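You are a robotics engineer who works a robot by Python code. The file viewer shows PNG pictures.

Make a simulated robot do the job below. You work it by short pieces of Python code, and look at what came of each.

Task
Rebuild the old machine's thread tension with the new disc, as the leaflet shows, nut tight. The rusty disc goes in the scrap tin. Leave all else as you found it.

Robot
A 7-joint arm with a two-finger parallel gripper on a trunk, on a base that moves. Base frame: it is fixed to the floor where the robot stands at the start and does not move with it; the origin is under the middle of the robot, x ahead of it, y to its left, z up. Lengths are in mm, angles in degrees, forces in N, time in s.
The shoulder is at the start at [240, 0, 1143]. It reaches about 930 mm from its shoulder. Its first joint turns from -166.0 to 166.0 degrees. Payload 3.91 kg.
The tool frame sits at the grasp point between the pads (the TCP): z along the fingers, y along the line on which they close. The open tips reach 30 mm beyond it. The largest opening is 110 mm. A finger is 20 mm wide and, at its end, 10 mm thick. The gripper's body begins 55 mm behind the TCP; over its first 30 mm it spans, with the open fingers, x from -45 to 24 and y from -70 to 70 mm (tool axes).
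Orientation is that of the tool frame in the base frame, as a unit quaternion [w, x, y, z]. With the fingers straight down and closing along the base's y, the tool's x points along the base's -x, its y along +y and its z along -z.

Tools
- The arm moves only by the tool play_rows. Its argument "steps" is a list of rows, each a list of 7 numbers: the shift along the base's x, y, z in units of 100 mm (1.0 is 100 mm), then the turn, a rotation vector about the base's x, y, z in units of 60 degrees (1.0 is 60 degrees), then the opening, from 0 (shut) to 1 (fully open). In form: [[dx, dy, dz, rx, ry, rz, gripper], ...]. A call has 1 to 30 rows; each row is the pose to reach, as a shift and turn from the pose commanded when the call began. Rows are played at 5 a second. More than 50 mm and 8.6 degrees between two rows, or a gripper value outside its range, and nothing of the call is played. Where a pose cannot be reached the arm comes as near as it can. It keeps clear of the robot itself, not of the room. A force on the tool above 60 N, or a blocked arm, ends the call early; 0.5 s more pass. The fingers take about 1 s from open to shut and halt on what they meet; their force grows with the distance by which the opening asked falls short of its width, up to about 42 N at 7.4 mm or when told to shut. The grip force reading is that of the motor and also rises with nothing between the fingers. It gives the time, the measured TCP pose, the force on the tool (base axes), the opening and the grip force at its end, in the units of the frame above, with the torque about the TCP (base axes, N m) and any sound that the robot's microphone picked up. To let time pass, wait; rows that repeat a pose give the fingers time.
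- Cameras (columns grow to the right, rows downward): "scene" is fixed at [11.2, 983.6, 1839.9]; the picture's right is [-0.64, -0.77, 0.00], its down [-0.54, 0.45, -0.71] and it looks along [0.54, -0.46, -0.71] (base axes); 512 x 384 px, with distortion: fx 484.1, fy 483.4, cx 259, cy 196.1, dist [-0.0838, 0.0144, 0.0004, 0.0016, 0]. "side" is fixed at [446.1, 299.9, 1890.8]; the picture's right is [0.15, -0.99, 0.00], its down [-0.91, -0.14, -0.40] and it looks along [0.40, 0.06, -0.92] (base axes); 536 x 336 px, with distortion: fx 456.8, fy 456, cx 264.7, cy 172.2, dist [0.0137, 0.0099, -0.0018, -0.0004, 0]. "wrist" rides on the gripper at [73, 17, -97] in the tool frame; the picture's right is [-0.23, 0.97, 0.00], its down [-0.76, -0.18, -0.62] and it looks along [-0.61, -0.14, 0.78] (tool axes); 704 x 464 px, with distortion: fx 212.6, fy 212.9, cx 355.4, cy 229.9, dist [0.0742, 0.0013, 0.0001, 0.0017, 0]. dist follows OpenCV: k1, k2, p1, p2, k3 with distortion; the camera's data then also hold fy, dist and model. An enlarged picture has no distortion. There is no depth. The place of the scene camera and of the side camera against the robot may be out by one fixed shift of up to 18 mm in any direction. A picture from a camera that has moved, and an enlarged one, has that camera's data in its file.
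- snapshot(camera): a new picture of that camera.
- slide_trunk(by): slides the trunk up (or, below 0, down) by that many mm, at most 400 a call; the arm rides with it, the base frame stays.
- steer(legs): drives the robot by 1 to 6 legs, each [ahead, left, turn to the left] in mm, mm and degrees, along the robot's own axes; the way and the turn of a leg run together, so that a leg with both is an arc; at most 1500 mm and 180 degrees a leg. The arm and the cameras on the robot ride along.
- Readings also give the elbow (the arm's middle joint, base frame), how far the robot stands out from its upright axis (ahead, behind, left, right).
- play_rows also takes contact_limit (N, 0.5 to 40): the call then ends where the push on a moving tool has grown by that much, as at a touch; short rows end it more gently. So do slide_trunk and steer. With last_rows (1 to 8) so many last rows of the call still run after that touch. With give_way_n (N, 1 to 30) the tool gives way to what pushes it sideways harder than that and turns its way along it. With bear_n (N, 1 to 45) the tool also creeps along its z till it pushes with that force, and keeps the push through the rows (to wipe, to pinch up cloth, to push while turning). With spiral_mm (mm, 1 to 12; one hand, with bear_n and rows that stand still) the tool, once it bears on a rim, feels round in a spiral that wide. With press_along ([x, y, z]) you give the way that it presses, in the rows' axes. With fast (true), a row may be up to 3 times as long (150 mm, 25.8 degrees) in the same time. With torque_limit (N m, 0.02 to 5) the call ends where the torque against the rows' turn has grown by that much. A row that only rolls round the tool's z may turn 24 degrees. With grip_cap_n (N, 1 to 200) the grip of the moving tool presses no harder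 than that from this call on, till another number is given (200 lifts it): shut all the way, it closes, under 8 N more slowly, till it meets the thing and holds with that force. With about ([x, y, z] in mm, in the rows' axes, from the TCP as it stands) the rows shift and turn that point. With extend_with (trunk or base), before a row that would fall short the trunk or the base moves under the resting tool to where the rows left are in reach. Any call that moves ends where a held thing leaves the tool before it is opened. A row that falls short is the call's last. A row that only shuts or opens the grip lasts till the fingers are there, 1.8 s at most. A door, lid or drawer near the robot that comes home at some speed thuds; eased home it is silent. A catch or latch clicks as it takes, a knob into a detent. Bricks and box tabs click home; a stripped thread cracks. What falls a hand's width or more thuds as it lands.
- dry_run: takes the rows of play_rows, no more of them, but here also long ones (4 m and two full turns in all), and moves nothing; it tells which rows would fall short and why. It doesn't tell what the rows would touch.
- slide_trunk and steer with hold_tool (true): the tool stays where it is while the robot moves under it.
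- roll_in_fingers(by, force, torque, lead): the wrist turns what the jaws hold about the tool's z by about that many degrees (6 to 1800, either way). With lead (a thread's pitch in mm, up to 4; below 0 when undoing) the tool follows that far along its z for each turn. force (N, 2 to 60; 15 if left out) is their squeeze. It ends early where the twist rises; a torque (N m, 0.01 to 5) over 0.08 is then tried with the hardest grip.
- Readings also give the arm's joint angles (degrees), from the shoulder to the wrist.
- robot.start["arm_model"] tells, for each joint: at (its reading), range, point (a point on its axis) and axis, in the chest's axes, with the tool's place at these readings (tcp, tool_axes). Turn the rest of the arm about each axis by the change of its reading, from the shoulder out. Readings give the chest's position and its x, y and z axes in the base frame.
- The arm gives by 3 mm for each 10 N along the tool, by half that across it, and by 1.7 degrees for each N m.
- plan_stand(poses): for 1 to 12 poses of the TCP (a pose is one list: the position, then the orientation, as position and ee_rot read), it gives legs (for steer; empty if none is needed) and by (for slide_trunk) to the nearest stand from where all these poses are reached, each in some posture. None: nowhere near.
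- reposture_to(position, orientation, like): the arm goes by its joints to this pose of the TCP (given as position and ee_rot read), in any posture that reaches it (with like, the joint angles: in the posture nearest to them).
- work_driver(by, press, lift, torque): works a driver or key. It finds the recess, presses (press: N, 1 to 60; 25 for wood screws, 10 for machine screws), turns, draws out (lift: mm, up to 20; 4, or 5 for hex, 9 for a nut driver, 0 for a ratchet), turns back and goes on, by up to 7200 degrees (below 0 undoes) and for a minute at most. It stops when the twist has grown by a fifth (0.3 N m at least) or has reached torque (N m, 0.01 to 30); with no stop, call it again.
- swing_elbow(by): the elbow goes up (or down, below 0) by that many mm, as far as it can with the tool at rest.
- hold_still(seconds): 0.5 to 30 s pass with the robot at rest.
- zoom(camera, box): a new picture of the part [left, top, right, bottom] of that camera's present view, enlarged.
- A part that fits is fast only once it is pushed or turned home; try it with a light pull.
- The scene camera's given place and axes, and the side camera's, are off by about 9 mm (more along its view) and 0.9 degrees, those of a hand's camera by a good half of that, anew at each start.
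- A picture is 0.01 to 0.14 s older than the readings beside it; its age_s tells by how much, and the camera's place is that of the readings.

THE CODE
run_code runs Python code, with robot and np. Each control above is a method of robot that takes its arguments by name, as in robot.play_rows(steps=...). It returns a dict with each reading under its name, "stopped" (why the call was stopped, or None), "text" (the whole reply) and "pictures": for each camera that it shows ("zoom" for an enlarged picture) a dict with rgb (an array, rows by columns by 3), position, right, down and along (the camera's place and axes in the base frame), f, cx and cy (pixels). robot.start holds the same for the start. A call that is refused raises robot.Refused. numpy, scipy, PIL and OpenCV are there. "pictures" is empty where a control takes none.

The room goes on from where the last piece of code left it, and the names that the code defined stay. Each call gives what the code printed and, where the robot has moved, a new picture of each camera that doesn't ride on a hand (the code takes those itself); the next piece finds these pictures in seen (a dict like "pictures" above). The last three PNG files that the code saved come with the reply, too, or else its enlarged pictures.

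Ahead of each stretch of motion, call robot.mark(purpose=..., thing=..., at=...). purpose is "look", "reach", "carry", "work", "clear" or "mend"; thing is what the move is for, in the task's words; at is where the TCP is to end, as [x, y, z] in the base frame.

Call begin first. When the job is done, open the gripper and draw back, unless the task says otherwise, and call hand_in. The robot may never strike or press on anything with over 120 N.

Request:
begin()

```text
The code runs in /workdir/runs/start0.
clock: 0.0
position: [398.1, 262.5, 1104.3]
ee_rot: [0.0, 0.0, 1.0, 0.0]
contact_force: [0.6, 0.4, 0.4]
wrist_torque: [0.0, 0.0, -0.01]
grip_width: 109.9
grip_force: 0.1
joint angles: [3.1, 87.7, -57.6, 133.8, 112.0, -114.5, 134.9]
elbow: [604.8, 12.1, 1147.7]
trunk travel left (down, up): [-658.0, 25.0]
robot x, y, heading: [2.3, -0.0, -0.1]
stands out: [668.0, 340.0, 340.0, 340.0]
chest position: [139.3, 0.5, 1142.3]
chest axes: [[1.0, 0.0, 0.0], [0.0, 1.0, 0.0], [0.0, 0.0, 1.0]]
at 0 s; pictures: scene, side
```

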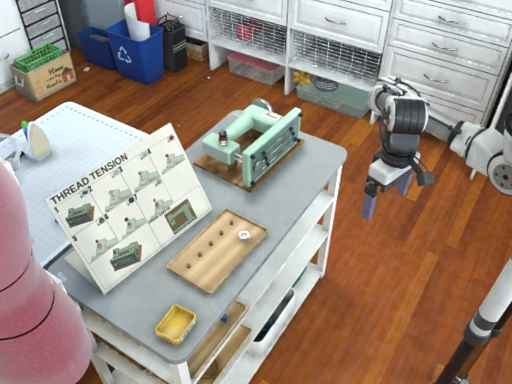

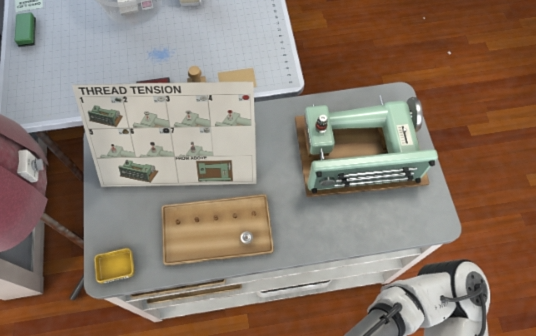

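```python
from PIL import Image
import cv2, os
def sv(p,name,scale=1):
    im=Image.fromarray(p['rgb'])
    if scale!=1: im=im.resize((int(im.width*scale),int(im.height*scale)),Image.LANCZOS)
    im.save(name)
def zm(cam,box,name,scale=1):
    r=robot.zoom(camera=cam,box=box)
    p=r['pictures']['zoom']
    sv(p,name,scale)
    return p
p=zm('side',[65,70,265,195],'a.png',2)
print(p['rgb'].shape,{k:v for k,v in p.items() if k!='rgb'})
p=zm('side',[280,85,450,205],'b.png',2)
p=zm('scene',[40,115,230,300],'c.png',2)
print(robot.start.keys()); print(robot.start['arm_model'])
print([m for m in dir(robot) if not m.startswith('_')])
```

```text
(332, 536, 3) {'position': array([ 446.1,  299.9, 1890.8]), 'right': array([ 0.1475, -0.9891,  0.    ]), 'down': array([-0.9062, -0.1352, -0.4006]), 'along': array([ 0.3962,  0.0591, -0.9162]), 'f': 1211.5, 'cx': 531.4, 'cy': 270.9, 'age_s': 0.106}
dict_keys(['stopped', 'text', 'clock', 'position', 'ee_rot', 'contact_force', 'wrist_torque', 'grip_width', 'grip_force', 'joint angles', 'elbow', 'trunk travel left (down, up)', 'robot x, y, heading', 'stands out', 'chest position', 'chest axes', 'pictures', 'arm_model'])
{'at': [3.07, 87.65, -57.57, 133.77, 112.02, -114.52, 134.87], 'range': [[-164.0, 164.0], [-66.0, 124.0], [-147.0, 147.0], [2.0, 147.0], [-164.0, 164.0], [-115.0, 115.0], [-172.0, 172.0]], 'point': [[100.0, 0.0, 100.0], [100.0, 0.0, 0.0], [207.8, -5.8, -4.4], [461.5, 10.5, 4.2], [414.7, 103.9, 64.0], [257.5, 261.7, 165.7], [257.5, 261.8, 95.7]], 'axis': [[0.0, 0.0, -1.0], [-0.0535, -0.9986, 0.0], [0.9977, -0.0534, -0.0409], [0.0058, -0.5373, 0.8433], [-0.6418, 0.6447, 0.4152], [0.7087, 0.7055, 0.0001], [-0.0001, 0.0002, -1.0]], 'slides': [False, False, False, False, False, False, False], 'tcp': [257.5, 261.8, -39.3], 'tool_axes':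 [[-1.0, 0.0, 0.0001], [0.0, 1.0, 0.0002], [-0.0001, 0.0002, -1.0]]}
['Refused', 'start']
at 0 s; pictures: a.png, b.png, c.png
```

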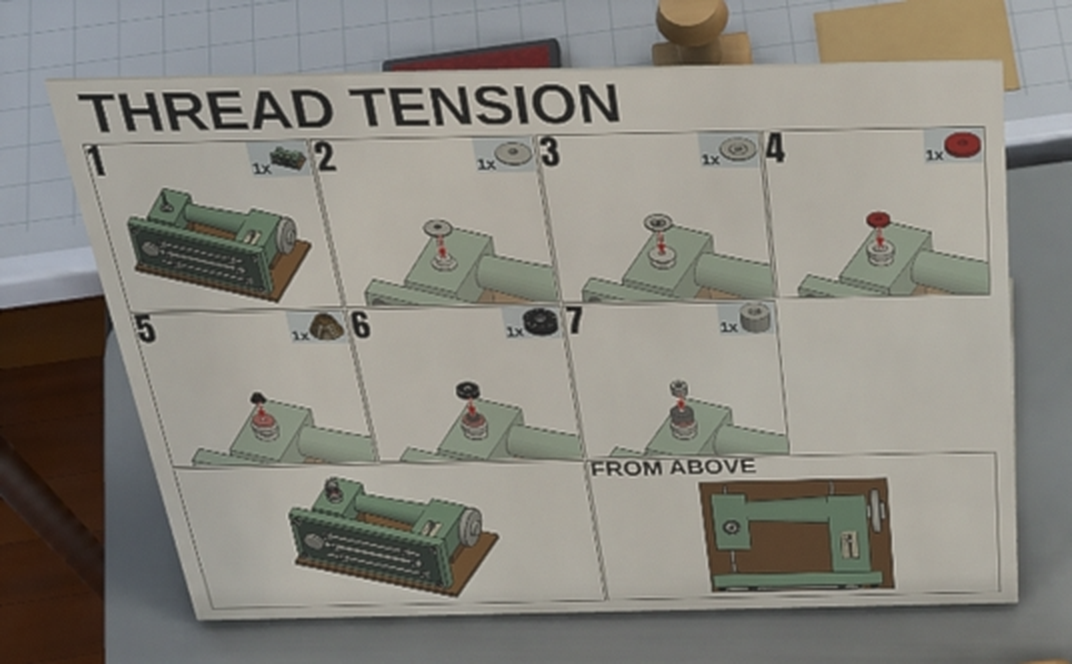

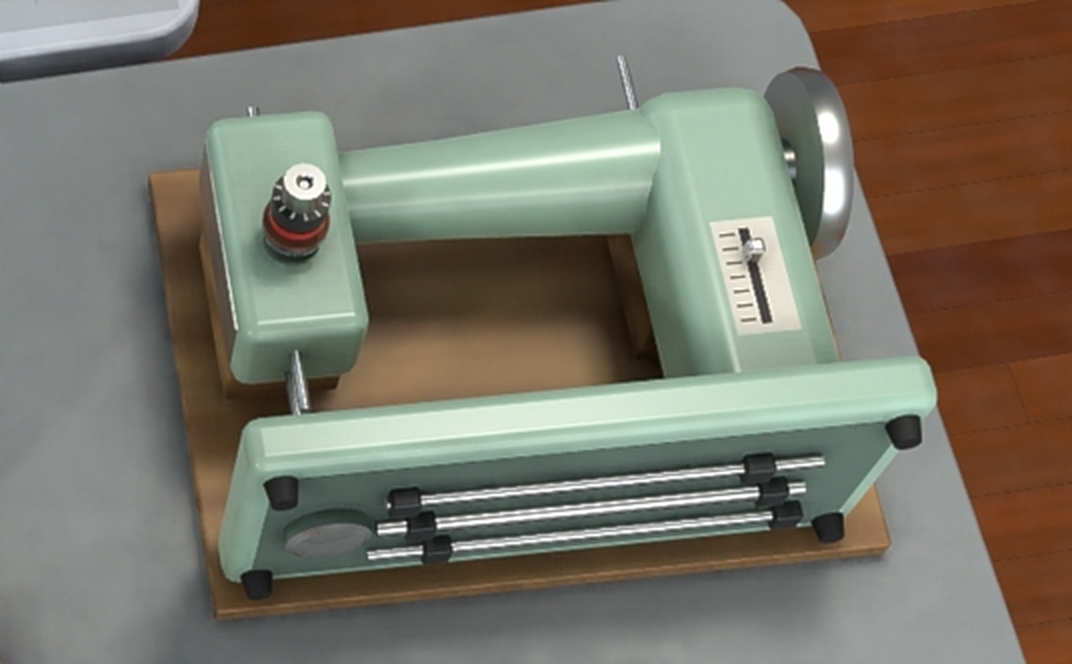

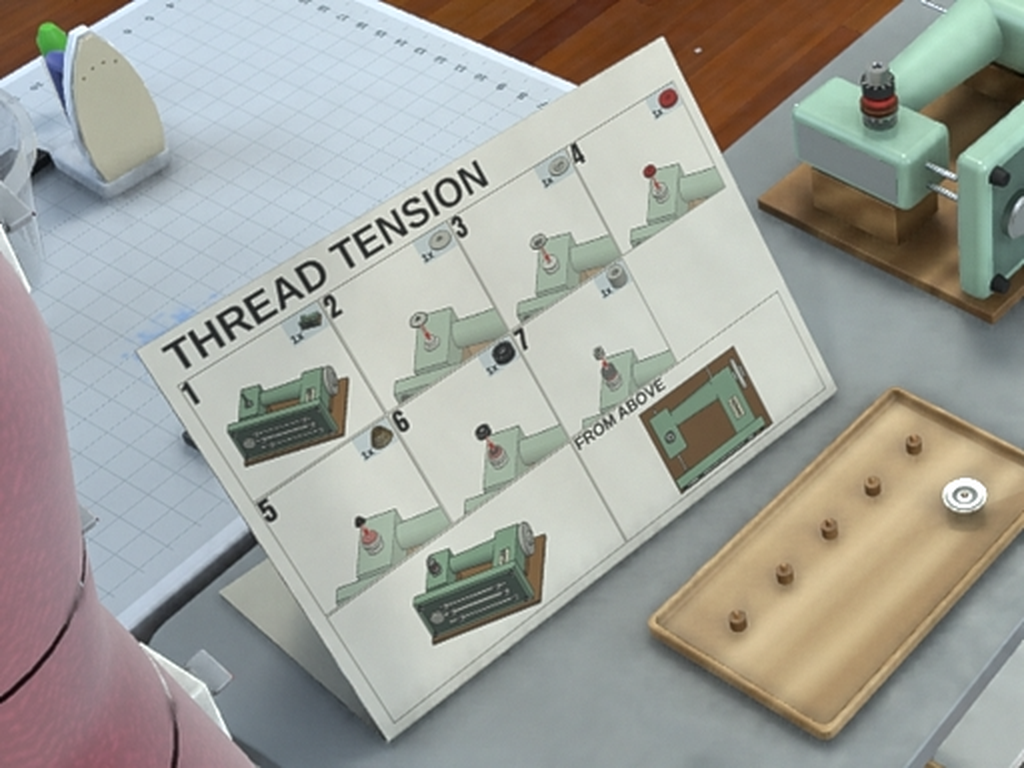

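```python
p=zm('side',[130,88,210,132],'a.png',2)
p=zm('side',[100,122,180,166],'b.png',2)
p=zm('side',[175,88,255,160],'c.png',2)
```

```text
at 0 s; pictures: a.png, b.png, c.png
```

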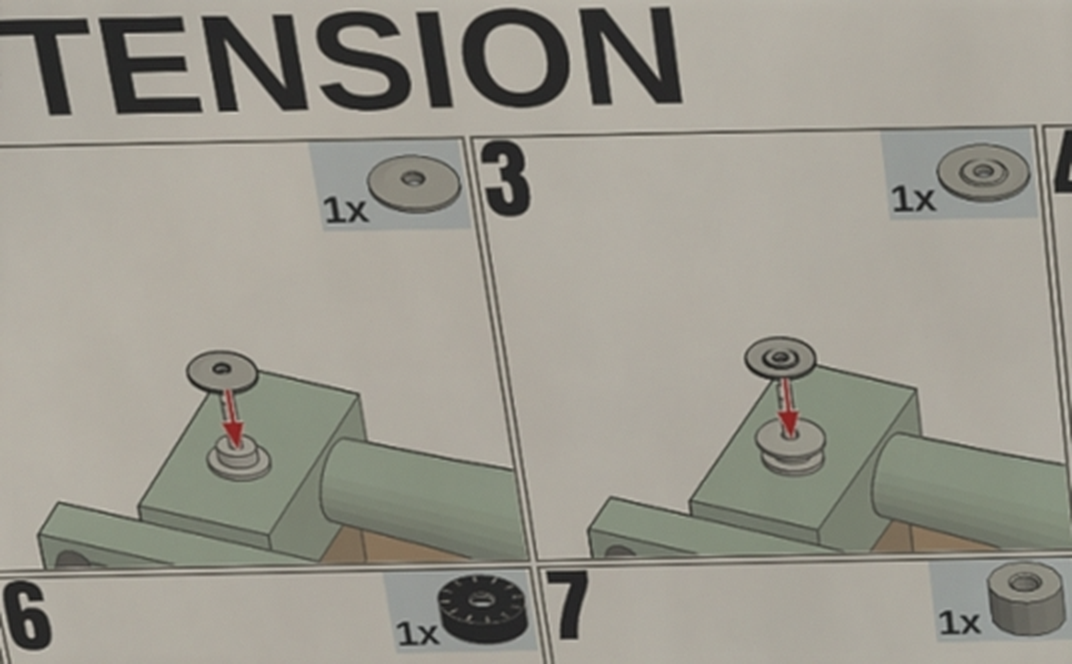

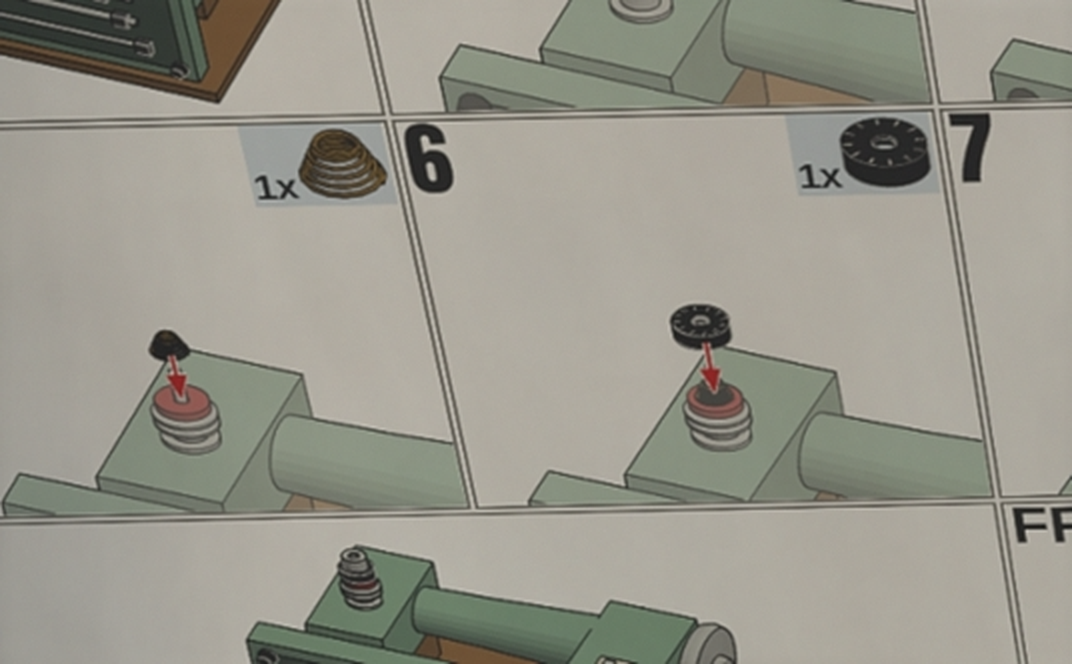

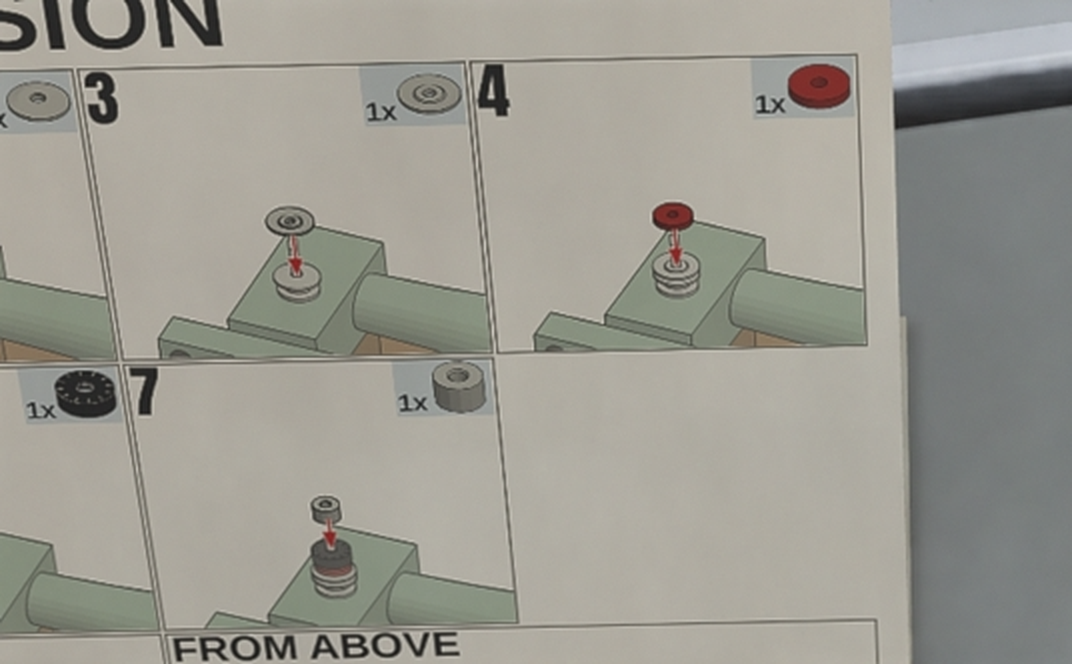

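```python
p=zm('side',[302,108,342,138],'a.png',2);print(p['rgb'].shape,p['f'])
p=zm('scene',[205,122,241,152],'b.png',2);print(p['rgb'].shape,p['f'])
p=zm('scene',[226,221,262,249],'c.png',2)
```

```text
(332, 536, 3) 5050.6
(384, 512, 3) 6148.2
at 0 s; pictures: a.png, b.png, c.png
```

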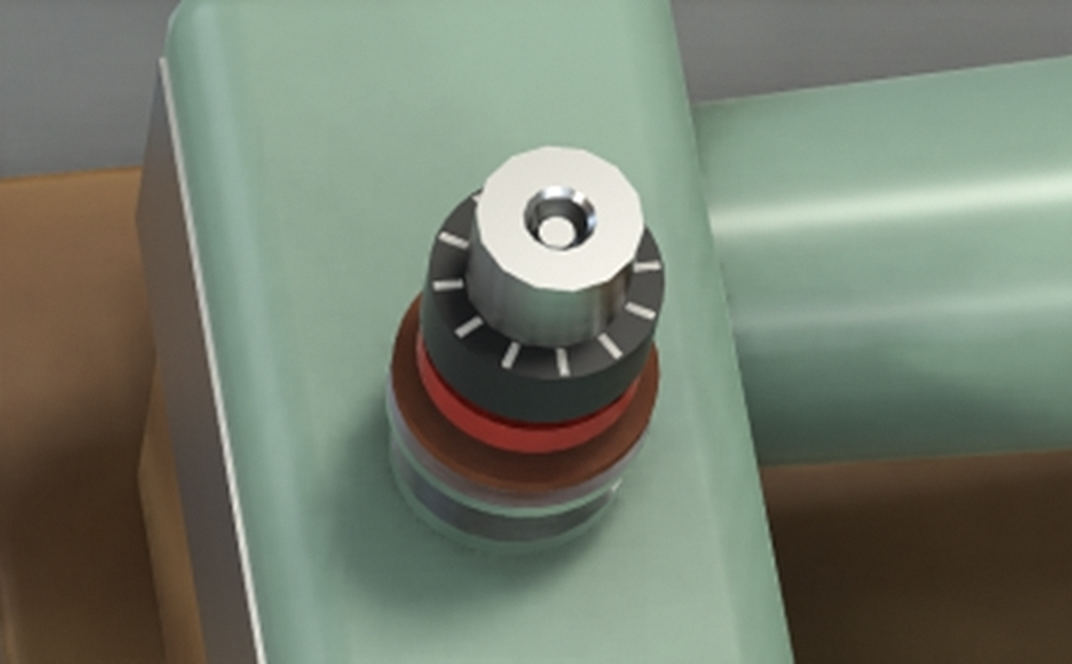

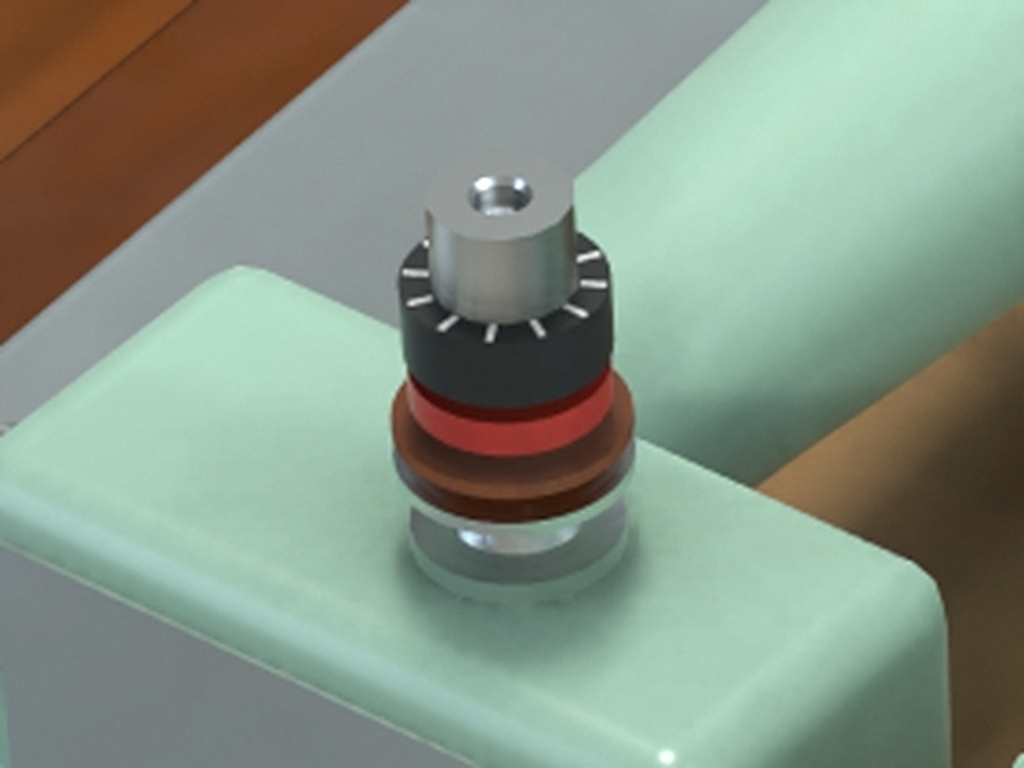

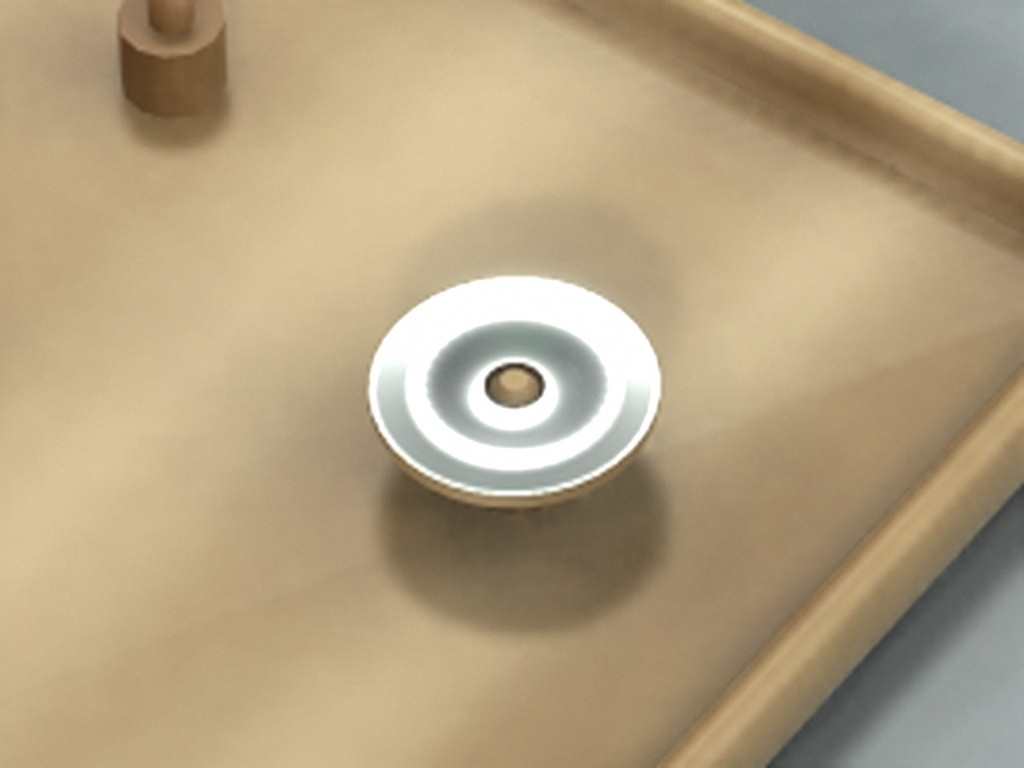

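```python
pa=zm('side',[155,188,280,270],'a.png',2)
pb=zm('scene',[160,205,275,297],'b.png',2)
r=robot.snapshot(camera='wrist'); pw=r['pictures']['wrist']; sv(pw,'c.png',1.5)
print({k:v for k,v in pw.items() if k!='rgb'}); print(r['text'])
```

```text
{'position': array([ 324.6,  278.8, 1200. ]), 'right': array([ 2.269e-01,  9.739e-01, -9.000e-04]), 'down': array([ 0.7622, -0.1771,  0.6228]), 'along': array([ 0.6063, -0.142 , -0.7825]), 'f': 212.6, 'cx': 355.4, 'cy': 229.9, 'fy': 212.9, 'dist': array([0.0742, 0.0013, 0.0001, 0.0017, 0.    ]), 'model': 'radial', 'age_s': 0.092}
taken
at 0 s; pictures: a.png, b.png, c.png
```

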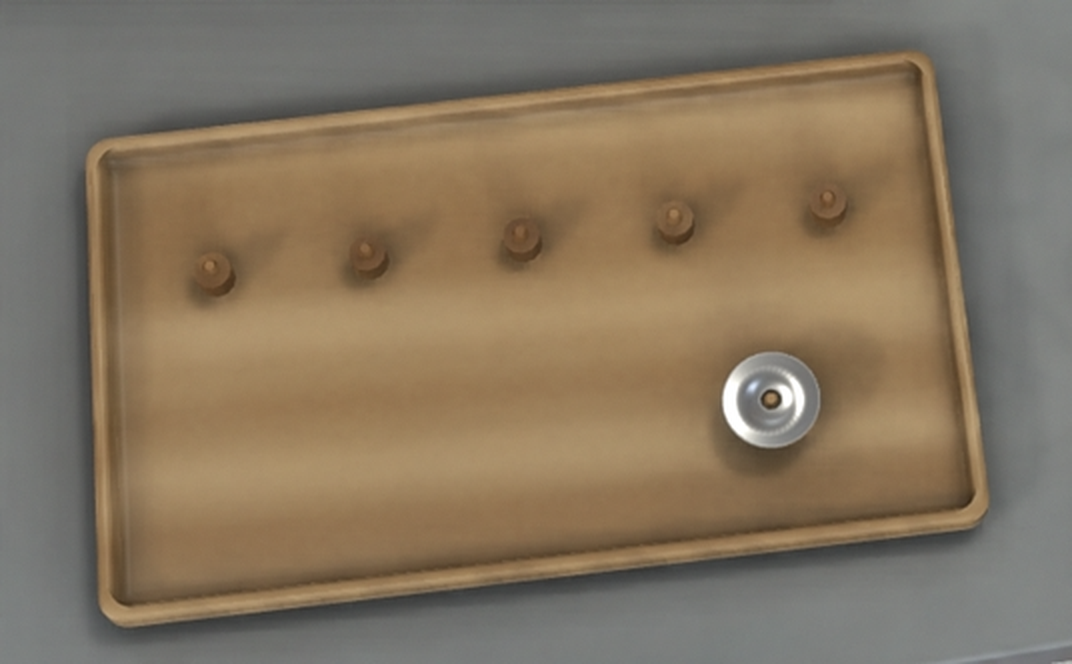

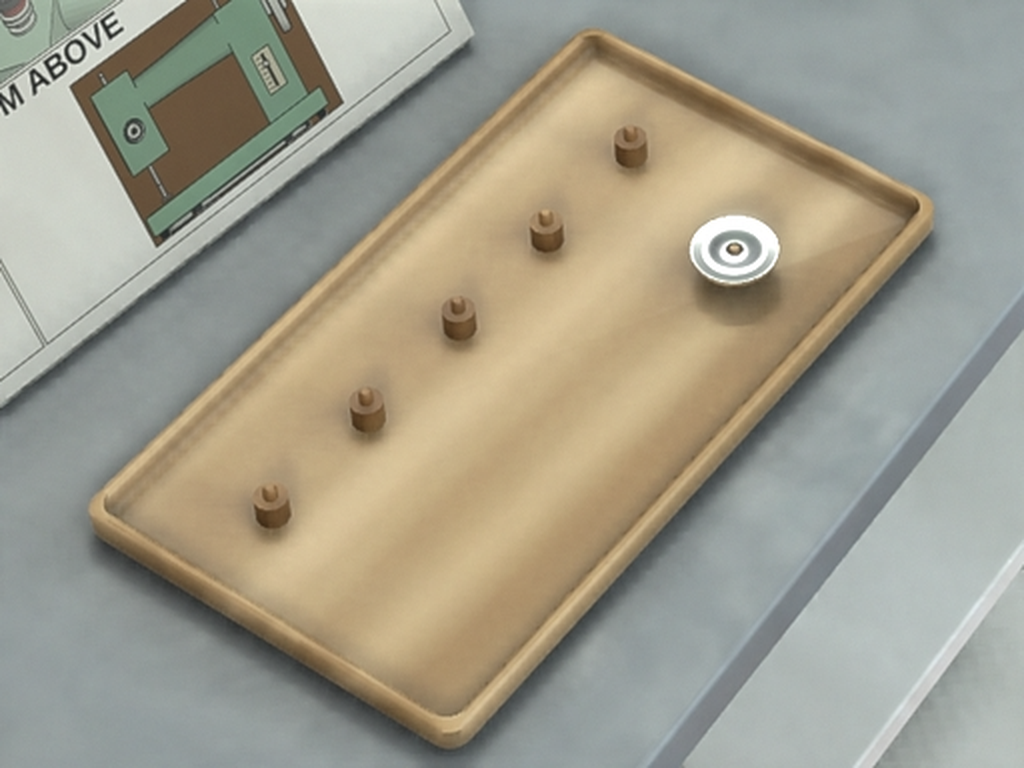

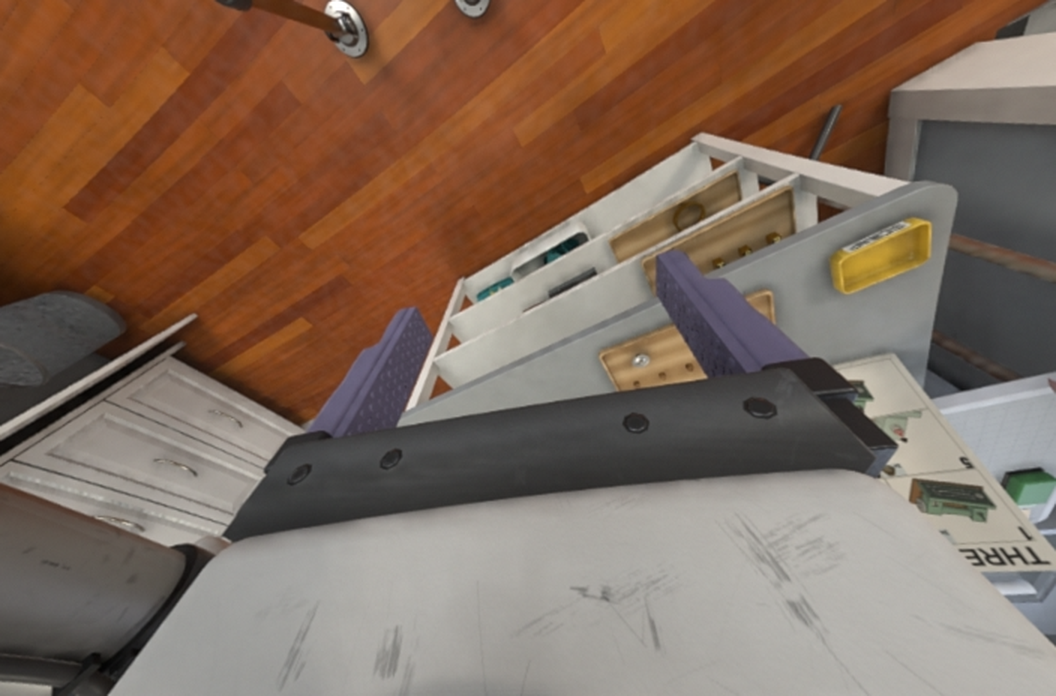

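```python
from scipy.spatial.transform import Rotation as Rot
from scipy.optimize import least_squares
np.set_printoptions(precision=2,suppress=True,linewidth=150)
def ray(p,u,v):
    fx=p['f'];fy=p.get('fy',fx)
    if 'dist' in p:
        K=np.array([[fx,0,p['cx']],[0,fy,p['cy']],[0,0,1]])
        xy=cv2.undistortPointsIter(np.array([[[u,v]]],float),K,np.array(p['dist'],float),None,None,(3,100,1e-10))[0,0]
    else: xy=[(u-p['cx'])/fx,(v-p['cy'])/fy]
    d=np.array(p['right'])*xy[0]+np.array(p['down'])*xy[1]+np.array(p['along'])
    return np.array(p['position'],float),d/np.linalg.norm(d)
def proj(p,X):
    X=np.atleast_2d(np.array(X,float))-np.array(p['position'])
    M=np.array([p['right'],p['down'],p['along']])
    c=X@M.T
    fx=p['f'];fy=p.get('fy',fx)
    K=np.array([[fx,0,p['cx']],[0,fy,p['cy']],[0,0,1]])
    uv=cv2.projectPoints(c,np.zeros(3),np.zeros(3),K,np.array(p.get('dist',np.zeros(5)),float))[0][:,0]
    return uv
def tri(*rays):
    A=np.zeros((3,3));b=np.zeros(3)
    for o,d in rays:
        M=np.eye(3)-np.outer(d,d);A+=M;b+=M@o
    X=np.linalg.solve(A,b)
    return X,[float(np.linalg.norm(np.cross(X-o,d))) for o,d in rays]
def onz(r,z):
    o,d=r; return o+d*(z-o[2])/d[2]
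def r2(p,u,v,s=2): return ray(p,(u+.5)/s-.5,(v+.5)/s-.5)
A=[(210,266),(365,250),(519,232),(673,215),(828,197),(771,399),(918,58),(982,512),(114,612),(95,150)]
B=[(269,488),(365,392),(457,301),(546,214),(630,130),(735,247),(592,34),(928,203),(452,728),(97,508)]
for a,b in zip(A,B): print(tri(r2(pa,*a),r2(pb,*b)))
ps=zm('side',[302,108,342,138],'a.png',2);pc=zm('scene',[205,122,241,152],'b.png',2)
print('nut',tri(r2(ps,560,218),r2(pc,500,195)))
pt1=zm('side',[80,235,150,295],'a.png',2);pt2=zm('scene',[140,295,212,355],'b.png',2)
pt3=zm('wrist',[540,130,640,205],'c.png',1.5)
```

```text
(array([785.24, 591.68, 718.64]), [8.662743606820953, 8.662743606821177])
(array([798.29, 541.86, 719.  ]), [8.779437696444267, 8.779437696444543])
(array([811.87, 492.22, 718.65]), [8.484242134704584, 8.484242134704647])
(array([825.25, 442.35, 718.12]), [8.226639903466623, 8.226639903466829])
(array([839.58, 392.18, 716.73]), [8.209431985373413, 8.209431985373534])
(array([767.19, 399.42, 719.66]), [8.066743506027779, 8.066743506027786])
(array([895.11, 369.51, 709.63]), [7.266098235866979, 7.26609823586694])
(array([742.58, 326.41, 712.1 ]), [8.627109044822745, 8.627109044822884])
(array([669.24, 597.97, 711.2 ]), [8.567604544506988, 8.567604544506972])
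(array([820.86, 640.57, 712.68]), [8.267109440577137, 8.267109440577293])
nut (array([1072.24,  243.44,  863.81]), [7.765799600385558, 7.7657996003856375])
at 0 s; pictures: a.png, b.png, c.png
```

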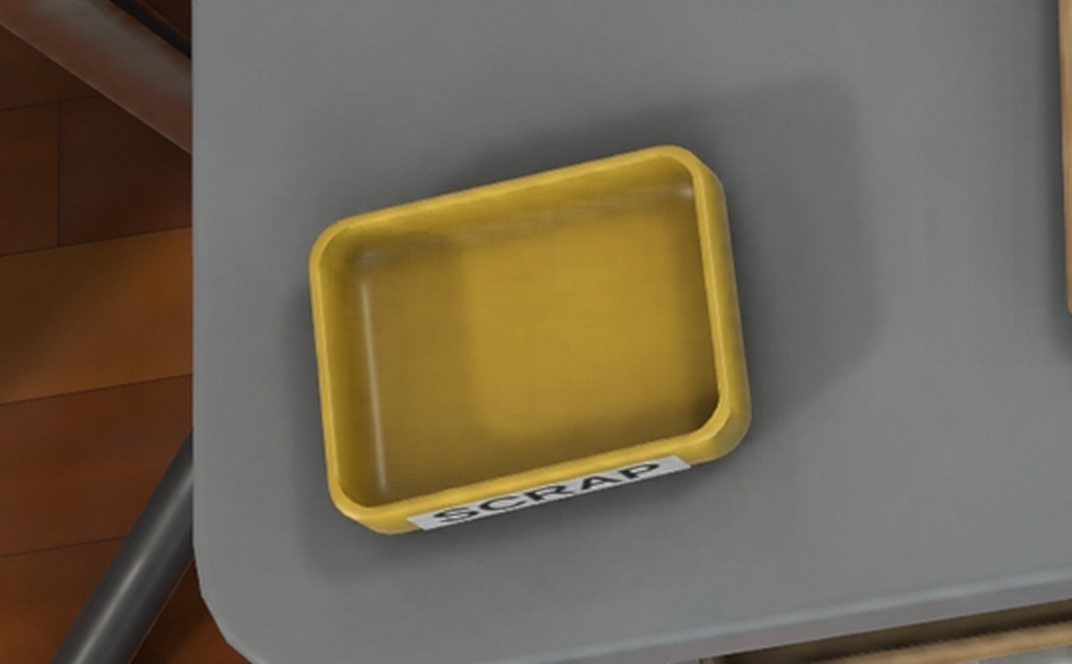

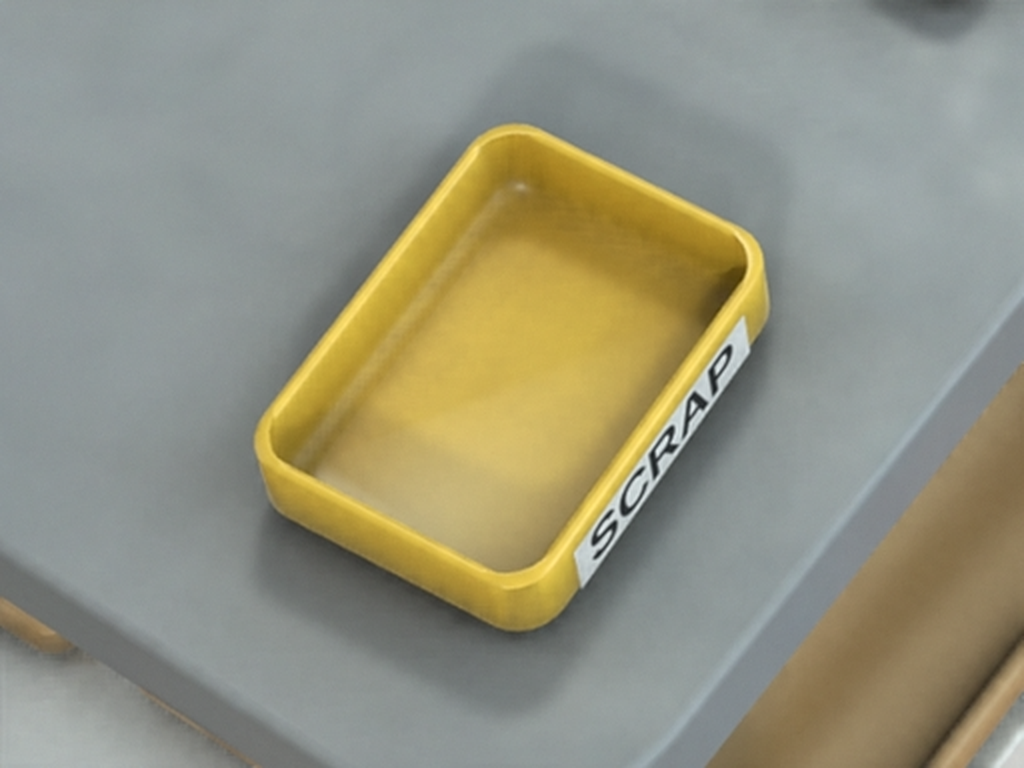

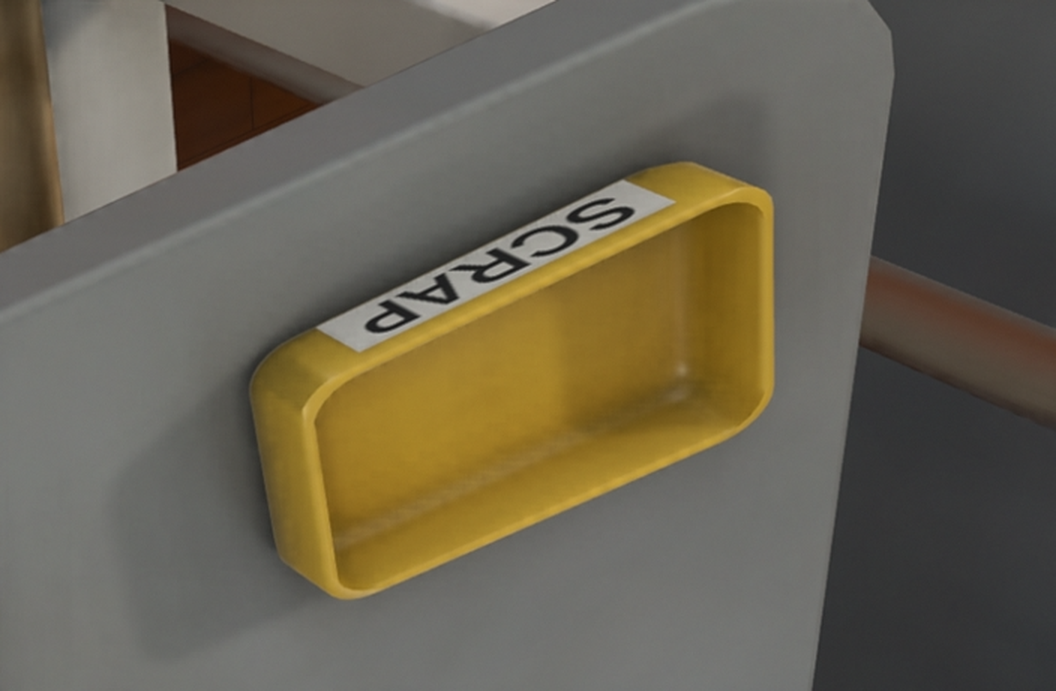

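```python
S0=robot.start['pictures']['scene'];D0=robot.start['pictures']['side']
print({k:v for k,v in S0.items() if k!='rgb'})
for a,b in [((322,235),(263,440)),((685,155),(505,130)),((718,425),(755,243)),((345,508),(515,578))]:
    print('tin',tri(r2(pt1,*a),r2(pt2,*b)))
for uv in [(100,298),(455,240),(85,280),(460,228),(405,83),(85,135)]:
    print(uv,onz(ray(D0,*uv),700))
for uv in [(175,362),(345,158),(240,108)]:
    print(uv,onz(ray(S0,*uv),700))
print('leaflet',tri(ray(D0,73,84),ray(S0,46,199)),tri(ray(D0,253,82),ray(S0,170,123)),tri(ray(D0,256,183),ray(S0,213,209)),tri(ray(D0,101,186),ray(S0,104,294)))
def quat(R):
    q=R.as_quat(); return [q[3],q[0],q[1],q[2]]
def Rq(q): return Rot.from_quat([q[1],q[2],q[3],q[0]])
R0=Rq([0,0,1,0])
def Ryaw(a): return Rot.from_euler('z',a,degrees=True)*R0
for yaw in (0,15,90,-90,180):
    q=quat(Ryaw(yaw))
    poses=[[1072,243,860]+q,[1072,243,960]+q,[785,590,735]+q,[840,392,735]+q,[767,399,735]+q,[660,710,750]+q]
    r=robot.plan_stand(poses=poses); print(yaw,r['text'])
sv(S0,'a.png',2);sv(D0,'b.png',2)
```

```text
{'position': array([  11.2,  983.6, 1839.9]), 'right': array([-0.64, -0.77,  0.  ]), 'down': array([-0.54,  0.45, -0.71]), 'along': array([ 0.54, -0.46, -0.71]), 'f': 484.1, 'cx': 259.0, 'cy': 196.1, 'fy': 483.4, 'dist': array([-0.08,  0.01,  0.  ,  0.  ,  0.  ]), 'model': 'radial', 'age_s': 0.11}
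tin (array([659.21, 777.  , 723.19]), [8.475063564914127, 8.475063564914011])
tin (array([690.39, 698.29, 722.02]), [8.343256695951059, 8.343256695951084])
tin (array([630.23, 673.29, 725.76]), [9.273122742904045, 9.273122742904068])
tin (array([599.51, 753.69, 722.83]), [9.093679873650544, 9.093679873650215])
(100, 298) [554.51 737.77 700.  ]
(455, 240) [ 839.99 -154.37  700.  ]
(85, 280) [592.62 788.95 700.  ]
(460, 228) [ 875.63 -168.2   700.  ]
(405, 83) [1324.18   -9.34  700.  ]
(85, 135) [1000.99  916.92  700.  ]
(175, 362) [572.08 788.61 700.  ]
(345, 158) [ 838.85 -117.7   700.  ]
(240, 108) [1332.16  -21.57  700.  ]
leaflet (array([1007.33,  848.54,  977.23]), [7.374315524693791, 7.374315524694071]) (array([1082.3 ,  426.5 ,  971.01]), [7.978664007106661, 7.97866400710637]) (array([930.  , 399.82, 702.37]), [7.050508214300956, 7.050508214300972]) (array([857.27, 828.31, 704.33]), [8.533023328916917, 8.533023328916899])
0 legs: [[300.0, 225.0, 0.0]]
by: 0.0
15 legs: [[300.0, 225.0, 0.0]]
by: 0.0
90 legs: [[300.0, 225.0, 0.0]]
by: 0.0
-90 legs: [[300.0, 225.0, 0.0]]
by: 0.0
180 legs: [[300.0, 225.0, 0.0]]
by: 0.0
at 0 s; pictures: scene, side, a.png, b.png
```

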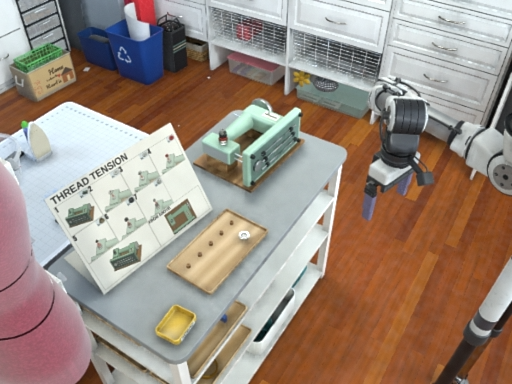

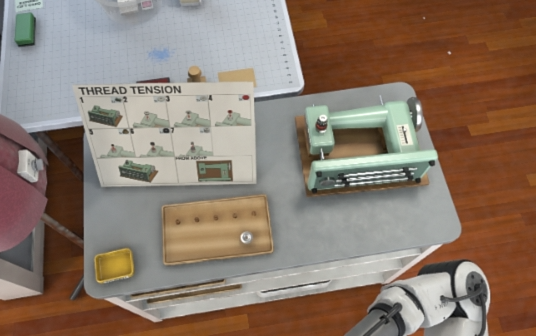

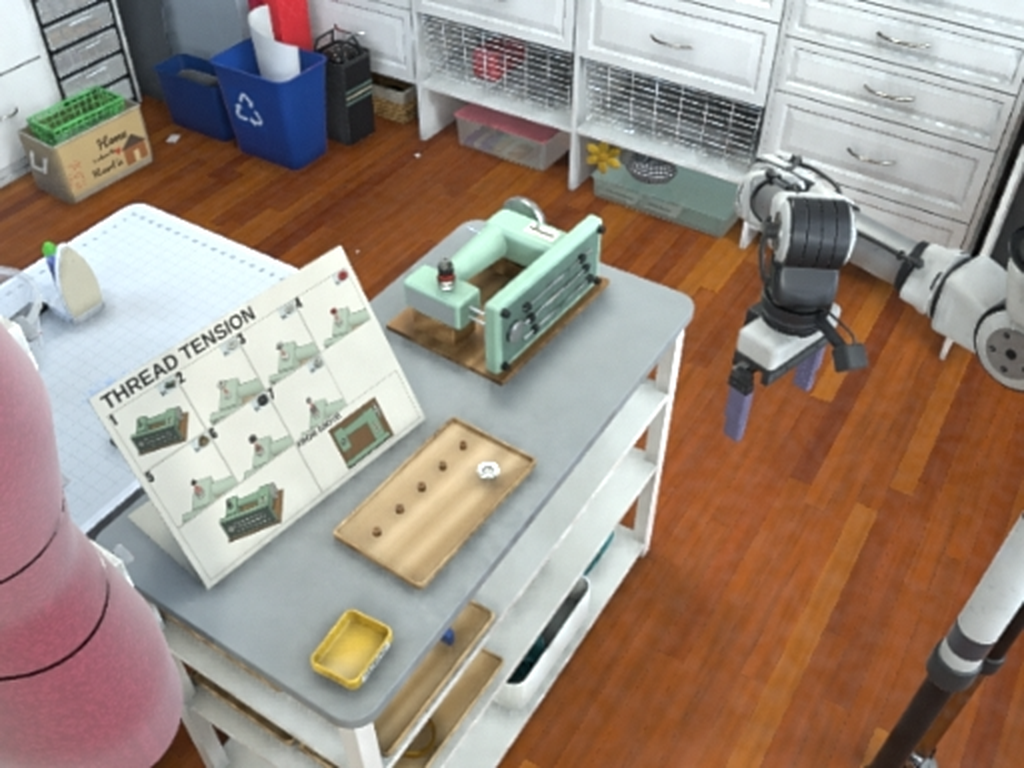

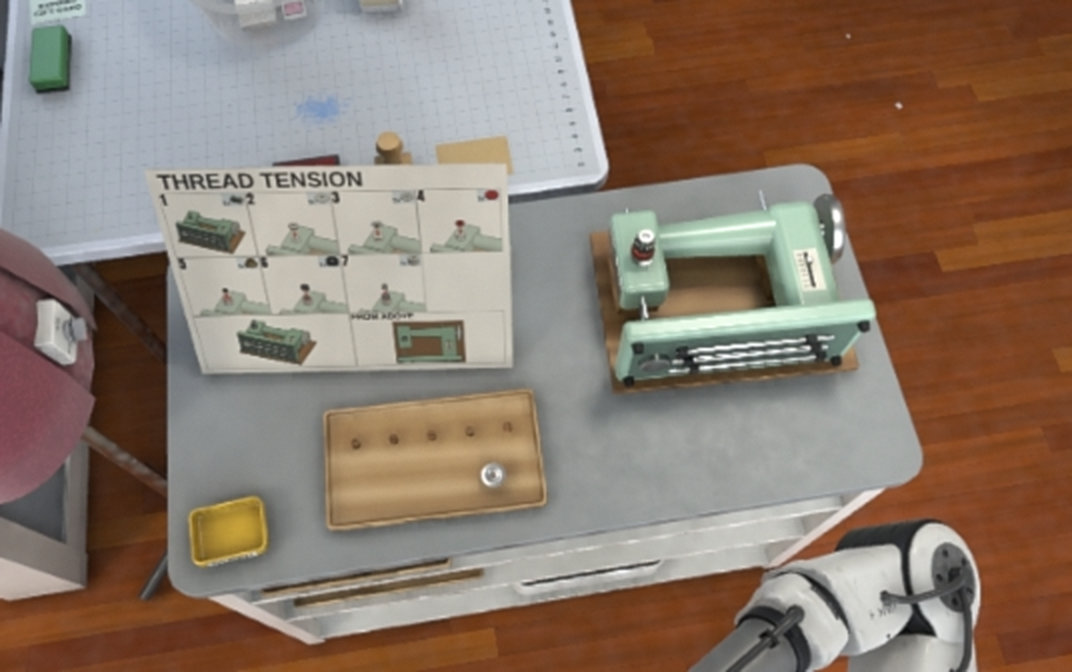

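```python
f1=zm('wrist',[195,195,315,300],'a.png',1.5)
f2=zm('wrist',[420,155,550,260],'b.png',1.5)
f3=zm('scene',[345,150,440,228],'c.png',2)
P0=np.array(robot.start['position']);Q0=Rq(robot.start['ee_rot'])
for y,p,s in((-55,f1,1.5),(55,f2,1.5),(55,f3,2),(-55,f3,2)):
    print((proj(p,P0+Q0.apply([[10,y,30],[-10,y,30],[10,y,0],[-10,y,0]]))+.5)*s-.5)
print(robot.start['ee_rot'],robot.start['position'])
```

```text
[[647.64  64.96]
 [728.14 212.91]
 [547.03 247.1 ]
 [650.46 404.38]]
[[267.71  94.78]
 [264.92 279.42]
 [390.3  254.47]
 [374.58 459.09]]
[[409.57 620.  ]
 [340.14 570.26]
 [434.4  526.01]
 [363.29 476.24]]
[[715.8  398.87]
 [646.5  353.54]
 [745.5  304.91]
 [674.56 259.63]]
[0.0, 0.0, 1.0, 0.0] [398.1, 262.5, 1104.3]
at 0 s; pictures: a.png, b.png, c.png
```

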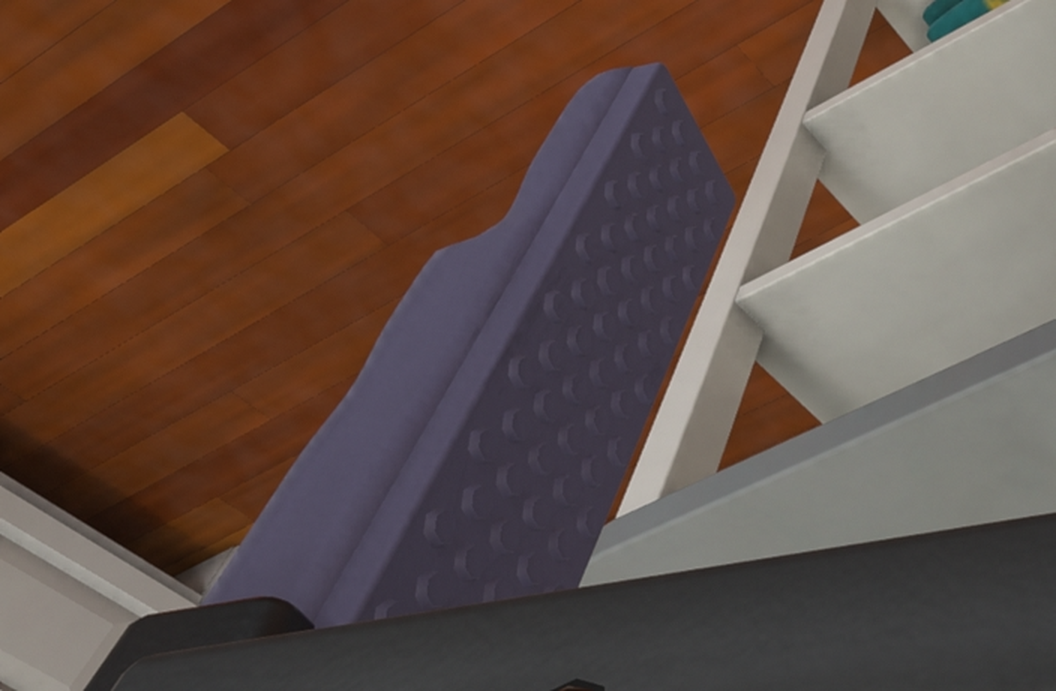

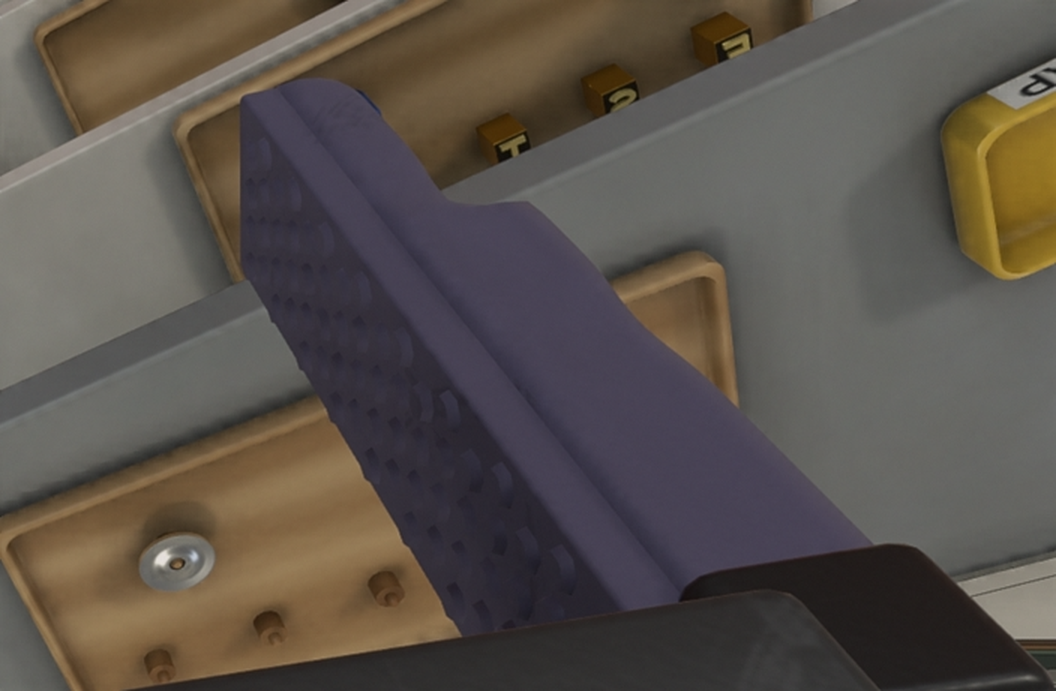

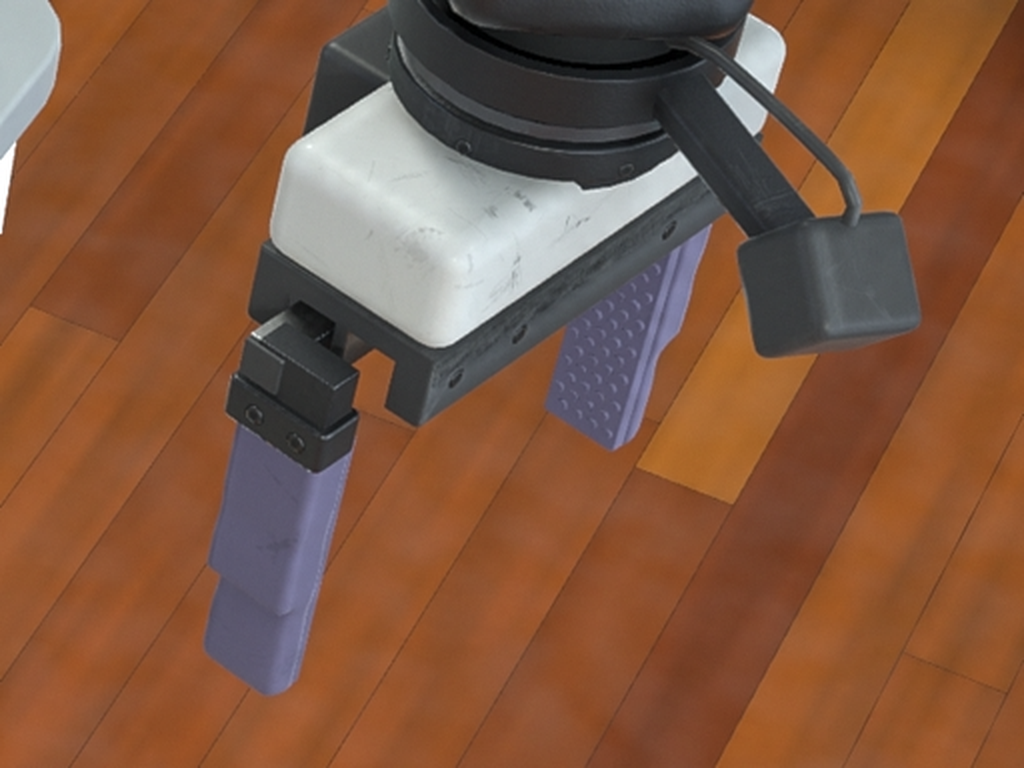

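```python
np.set_printoptions(precision=3,suppress=True,linewidth=160)
LOG=[]
def show(r):
    global last
    last=r; LOG.append({k:v for k,v in r.items() if k!='pictures'}); print(r['text']); return r
W0=pw
robot.mark(purpose='reach',thing='tension nut',at=[658,422,1104])
r=show(robot.steer(legs=[[260,160,0]]))
W1=robot.snapshot(camera='wrist')['pictures']['wrist']; sv(W1,'a.png',1.5); R1=r
print({k:v for k,v in W1.items() if k!='rgb'})
```

```text
clock: 2.4
position: [657.6, 421.1, 1102.7]
ee_rot: [0.0, 0.001, 1.0, 0.0]
contact_force: [-0.1, -0.8, -0.1]
wrist_torque: [0.02, 0.02, -0.01]
grip_width: 109.9
grip_force: 0.1
joint angles: [3.1, 87.7, -57.6, 133.8, 112.0, -114.5, 134.9]
elbow: [859.1, 167.4, 1148.4]
trunk travel left (down, up): [-658.0, 25.0]
robot x, y, heading: [256.3, 160.3, -0.1]
stands out: [668.0, 340.0, 340.0, 340.0]
chest position: [398.1, 160.3, 1143.6]
chest axes: [[1.0, -0.0023, -0.0004], [0.0023, 1.0, -0.0002], [0.0004, 0.0002, 1.0]]
{'position': array([ 584.1,  439.2, 1200.2]), 'right': array([0.231, 0.973, 0.001]), 'down': array([ 0.76 , -0.181,  0.624]), 'along': array([ 0.607, -0.143, -0.782]), 'f': 212.6, 'cx': 355.4, 'cy': 229.9, 'fy': 212.9, 'dist': array([0.074, 0.001, 0.   , 0.002, 0.   ]), 'model': 'radial', 'age_s': 0.098}
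at 2 s; pictures: scene, side, a.png
```

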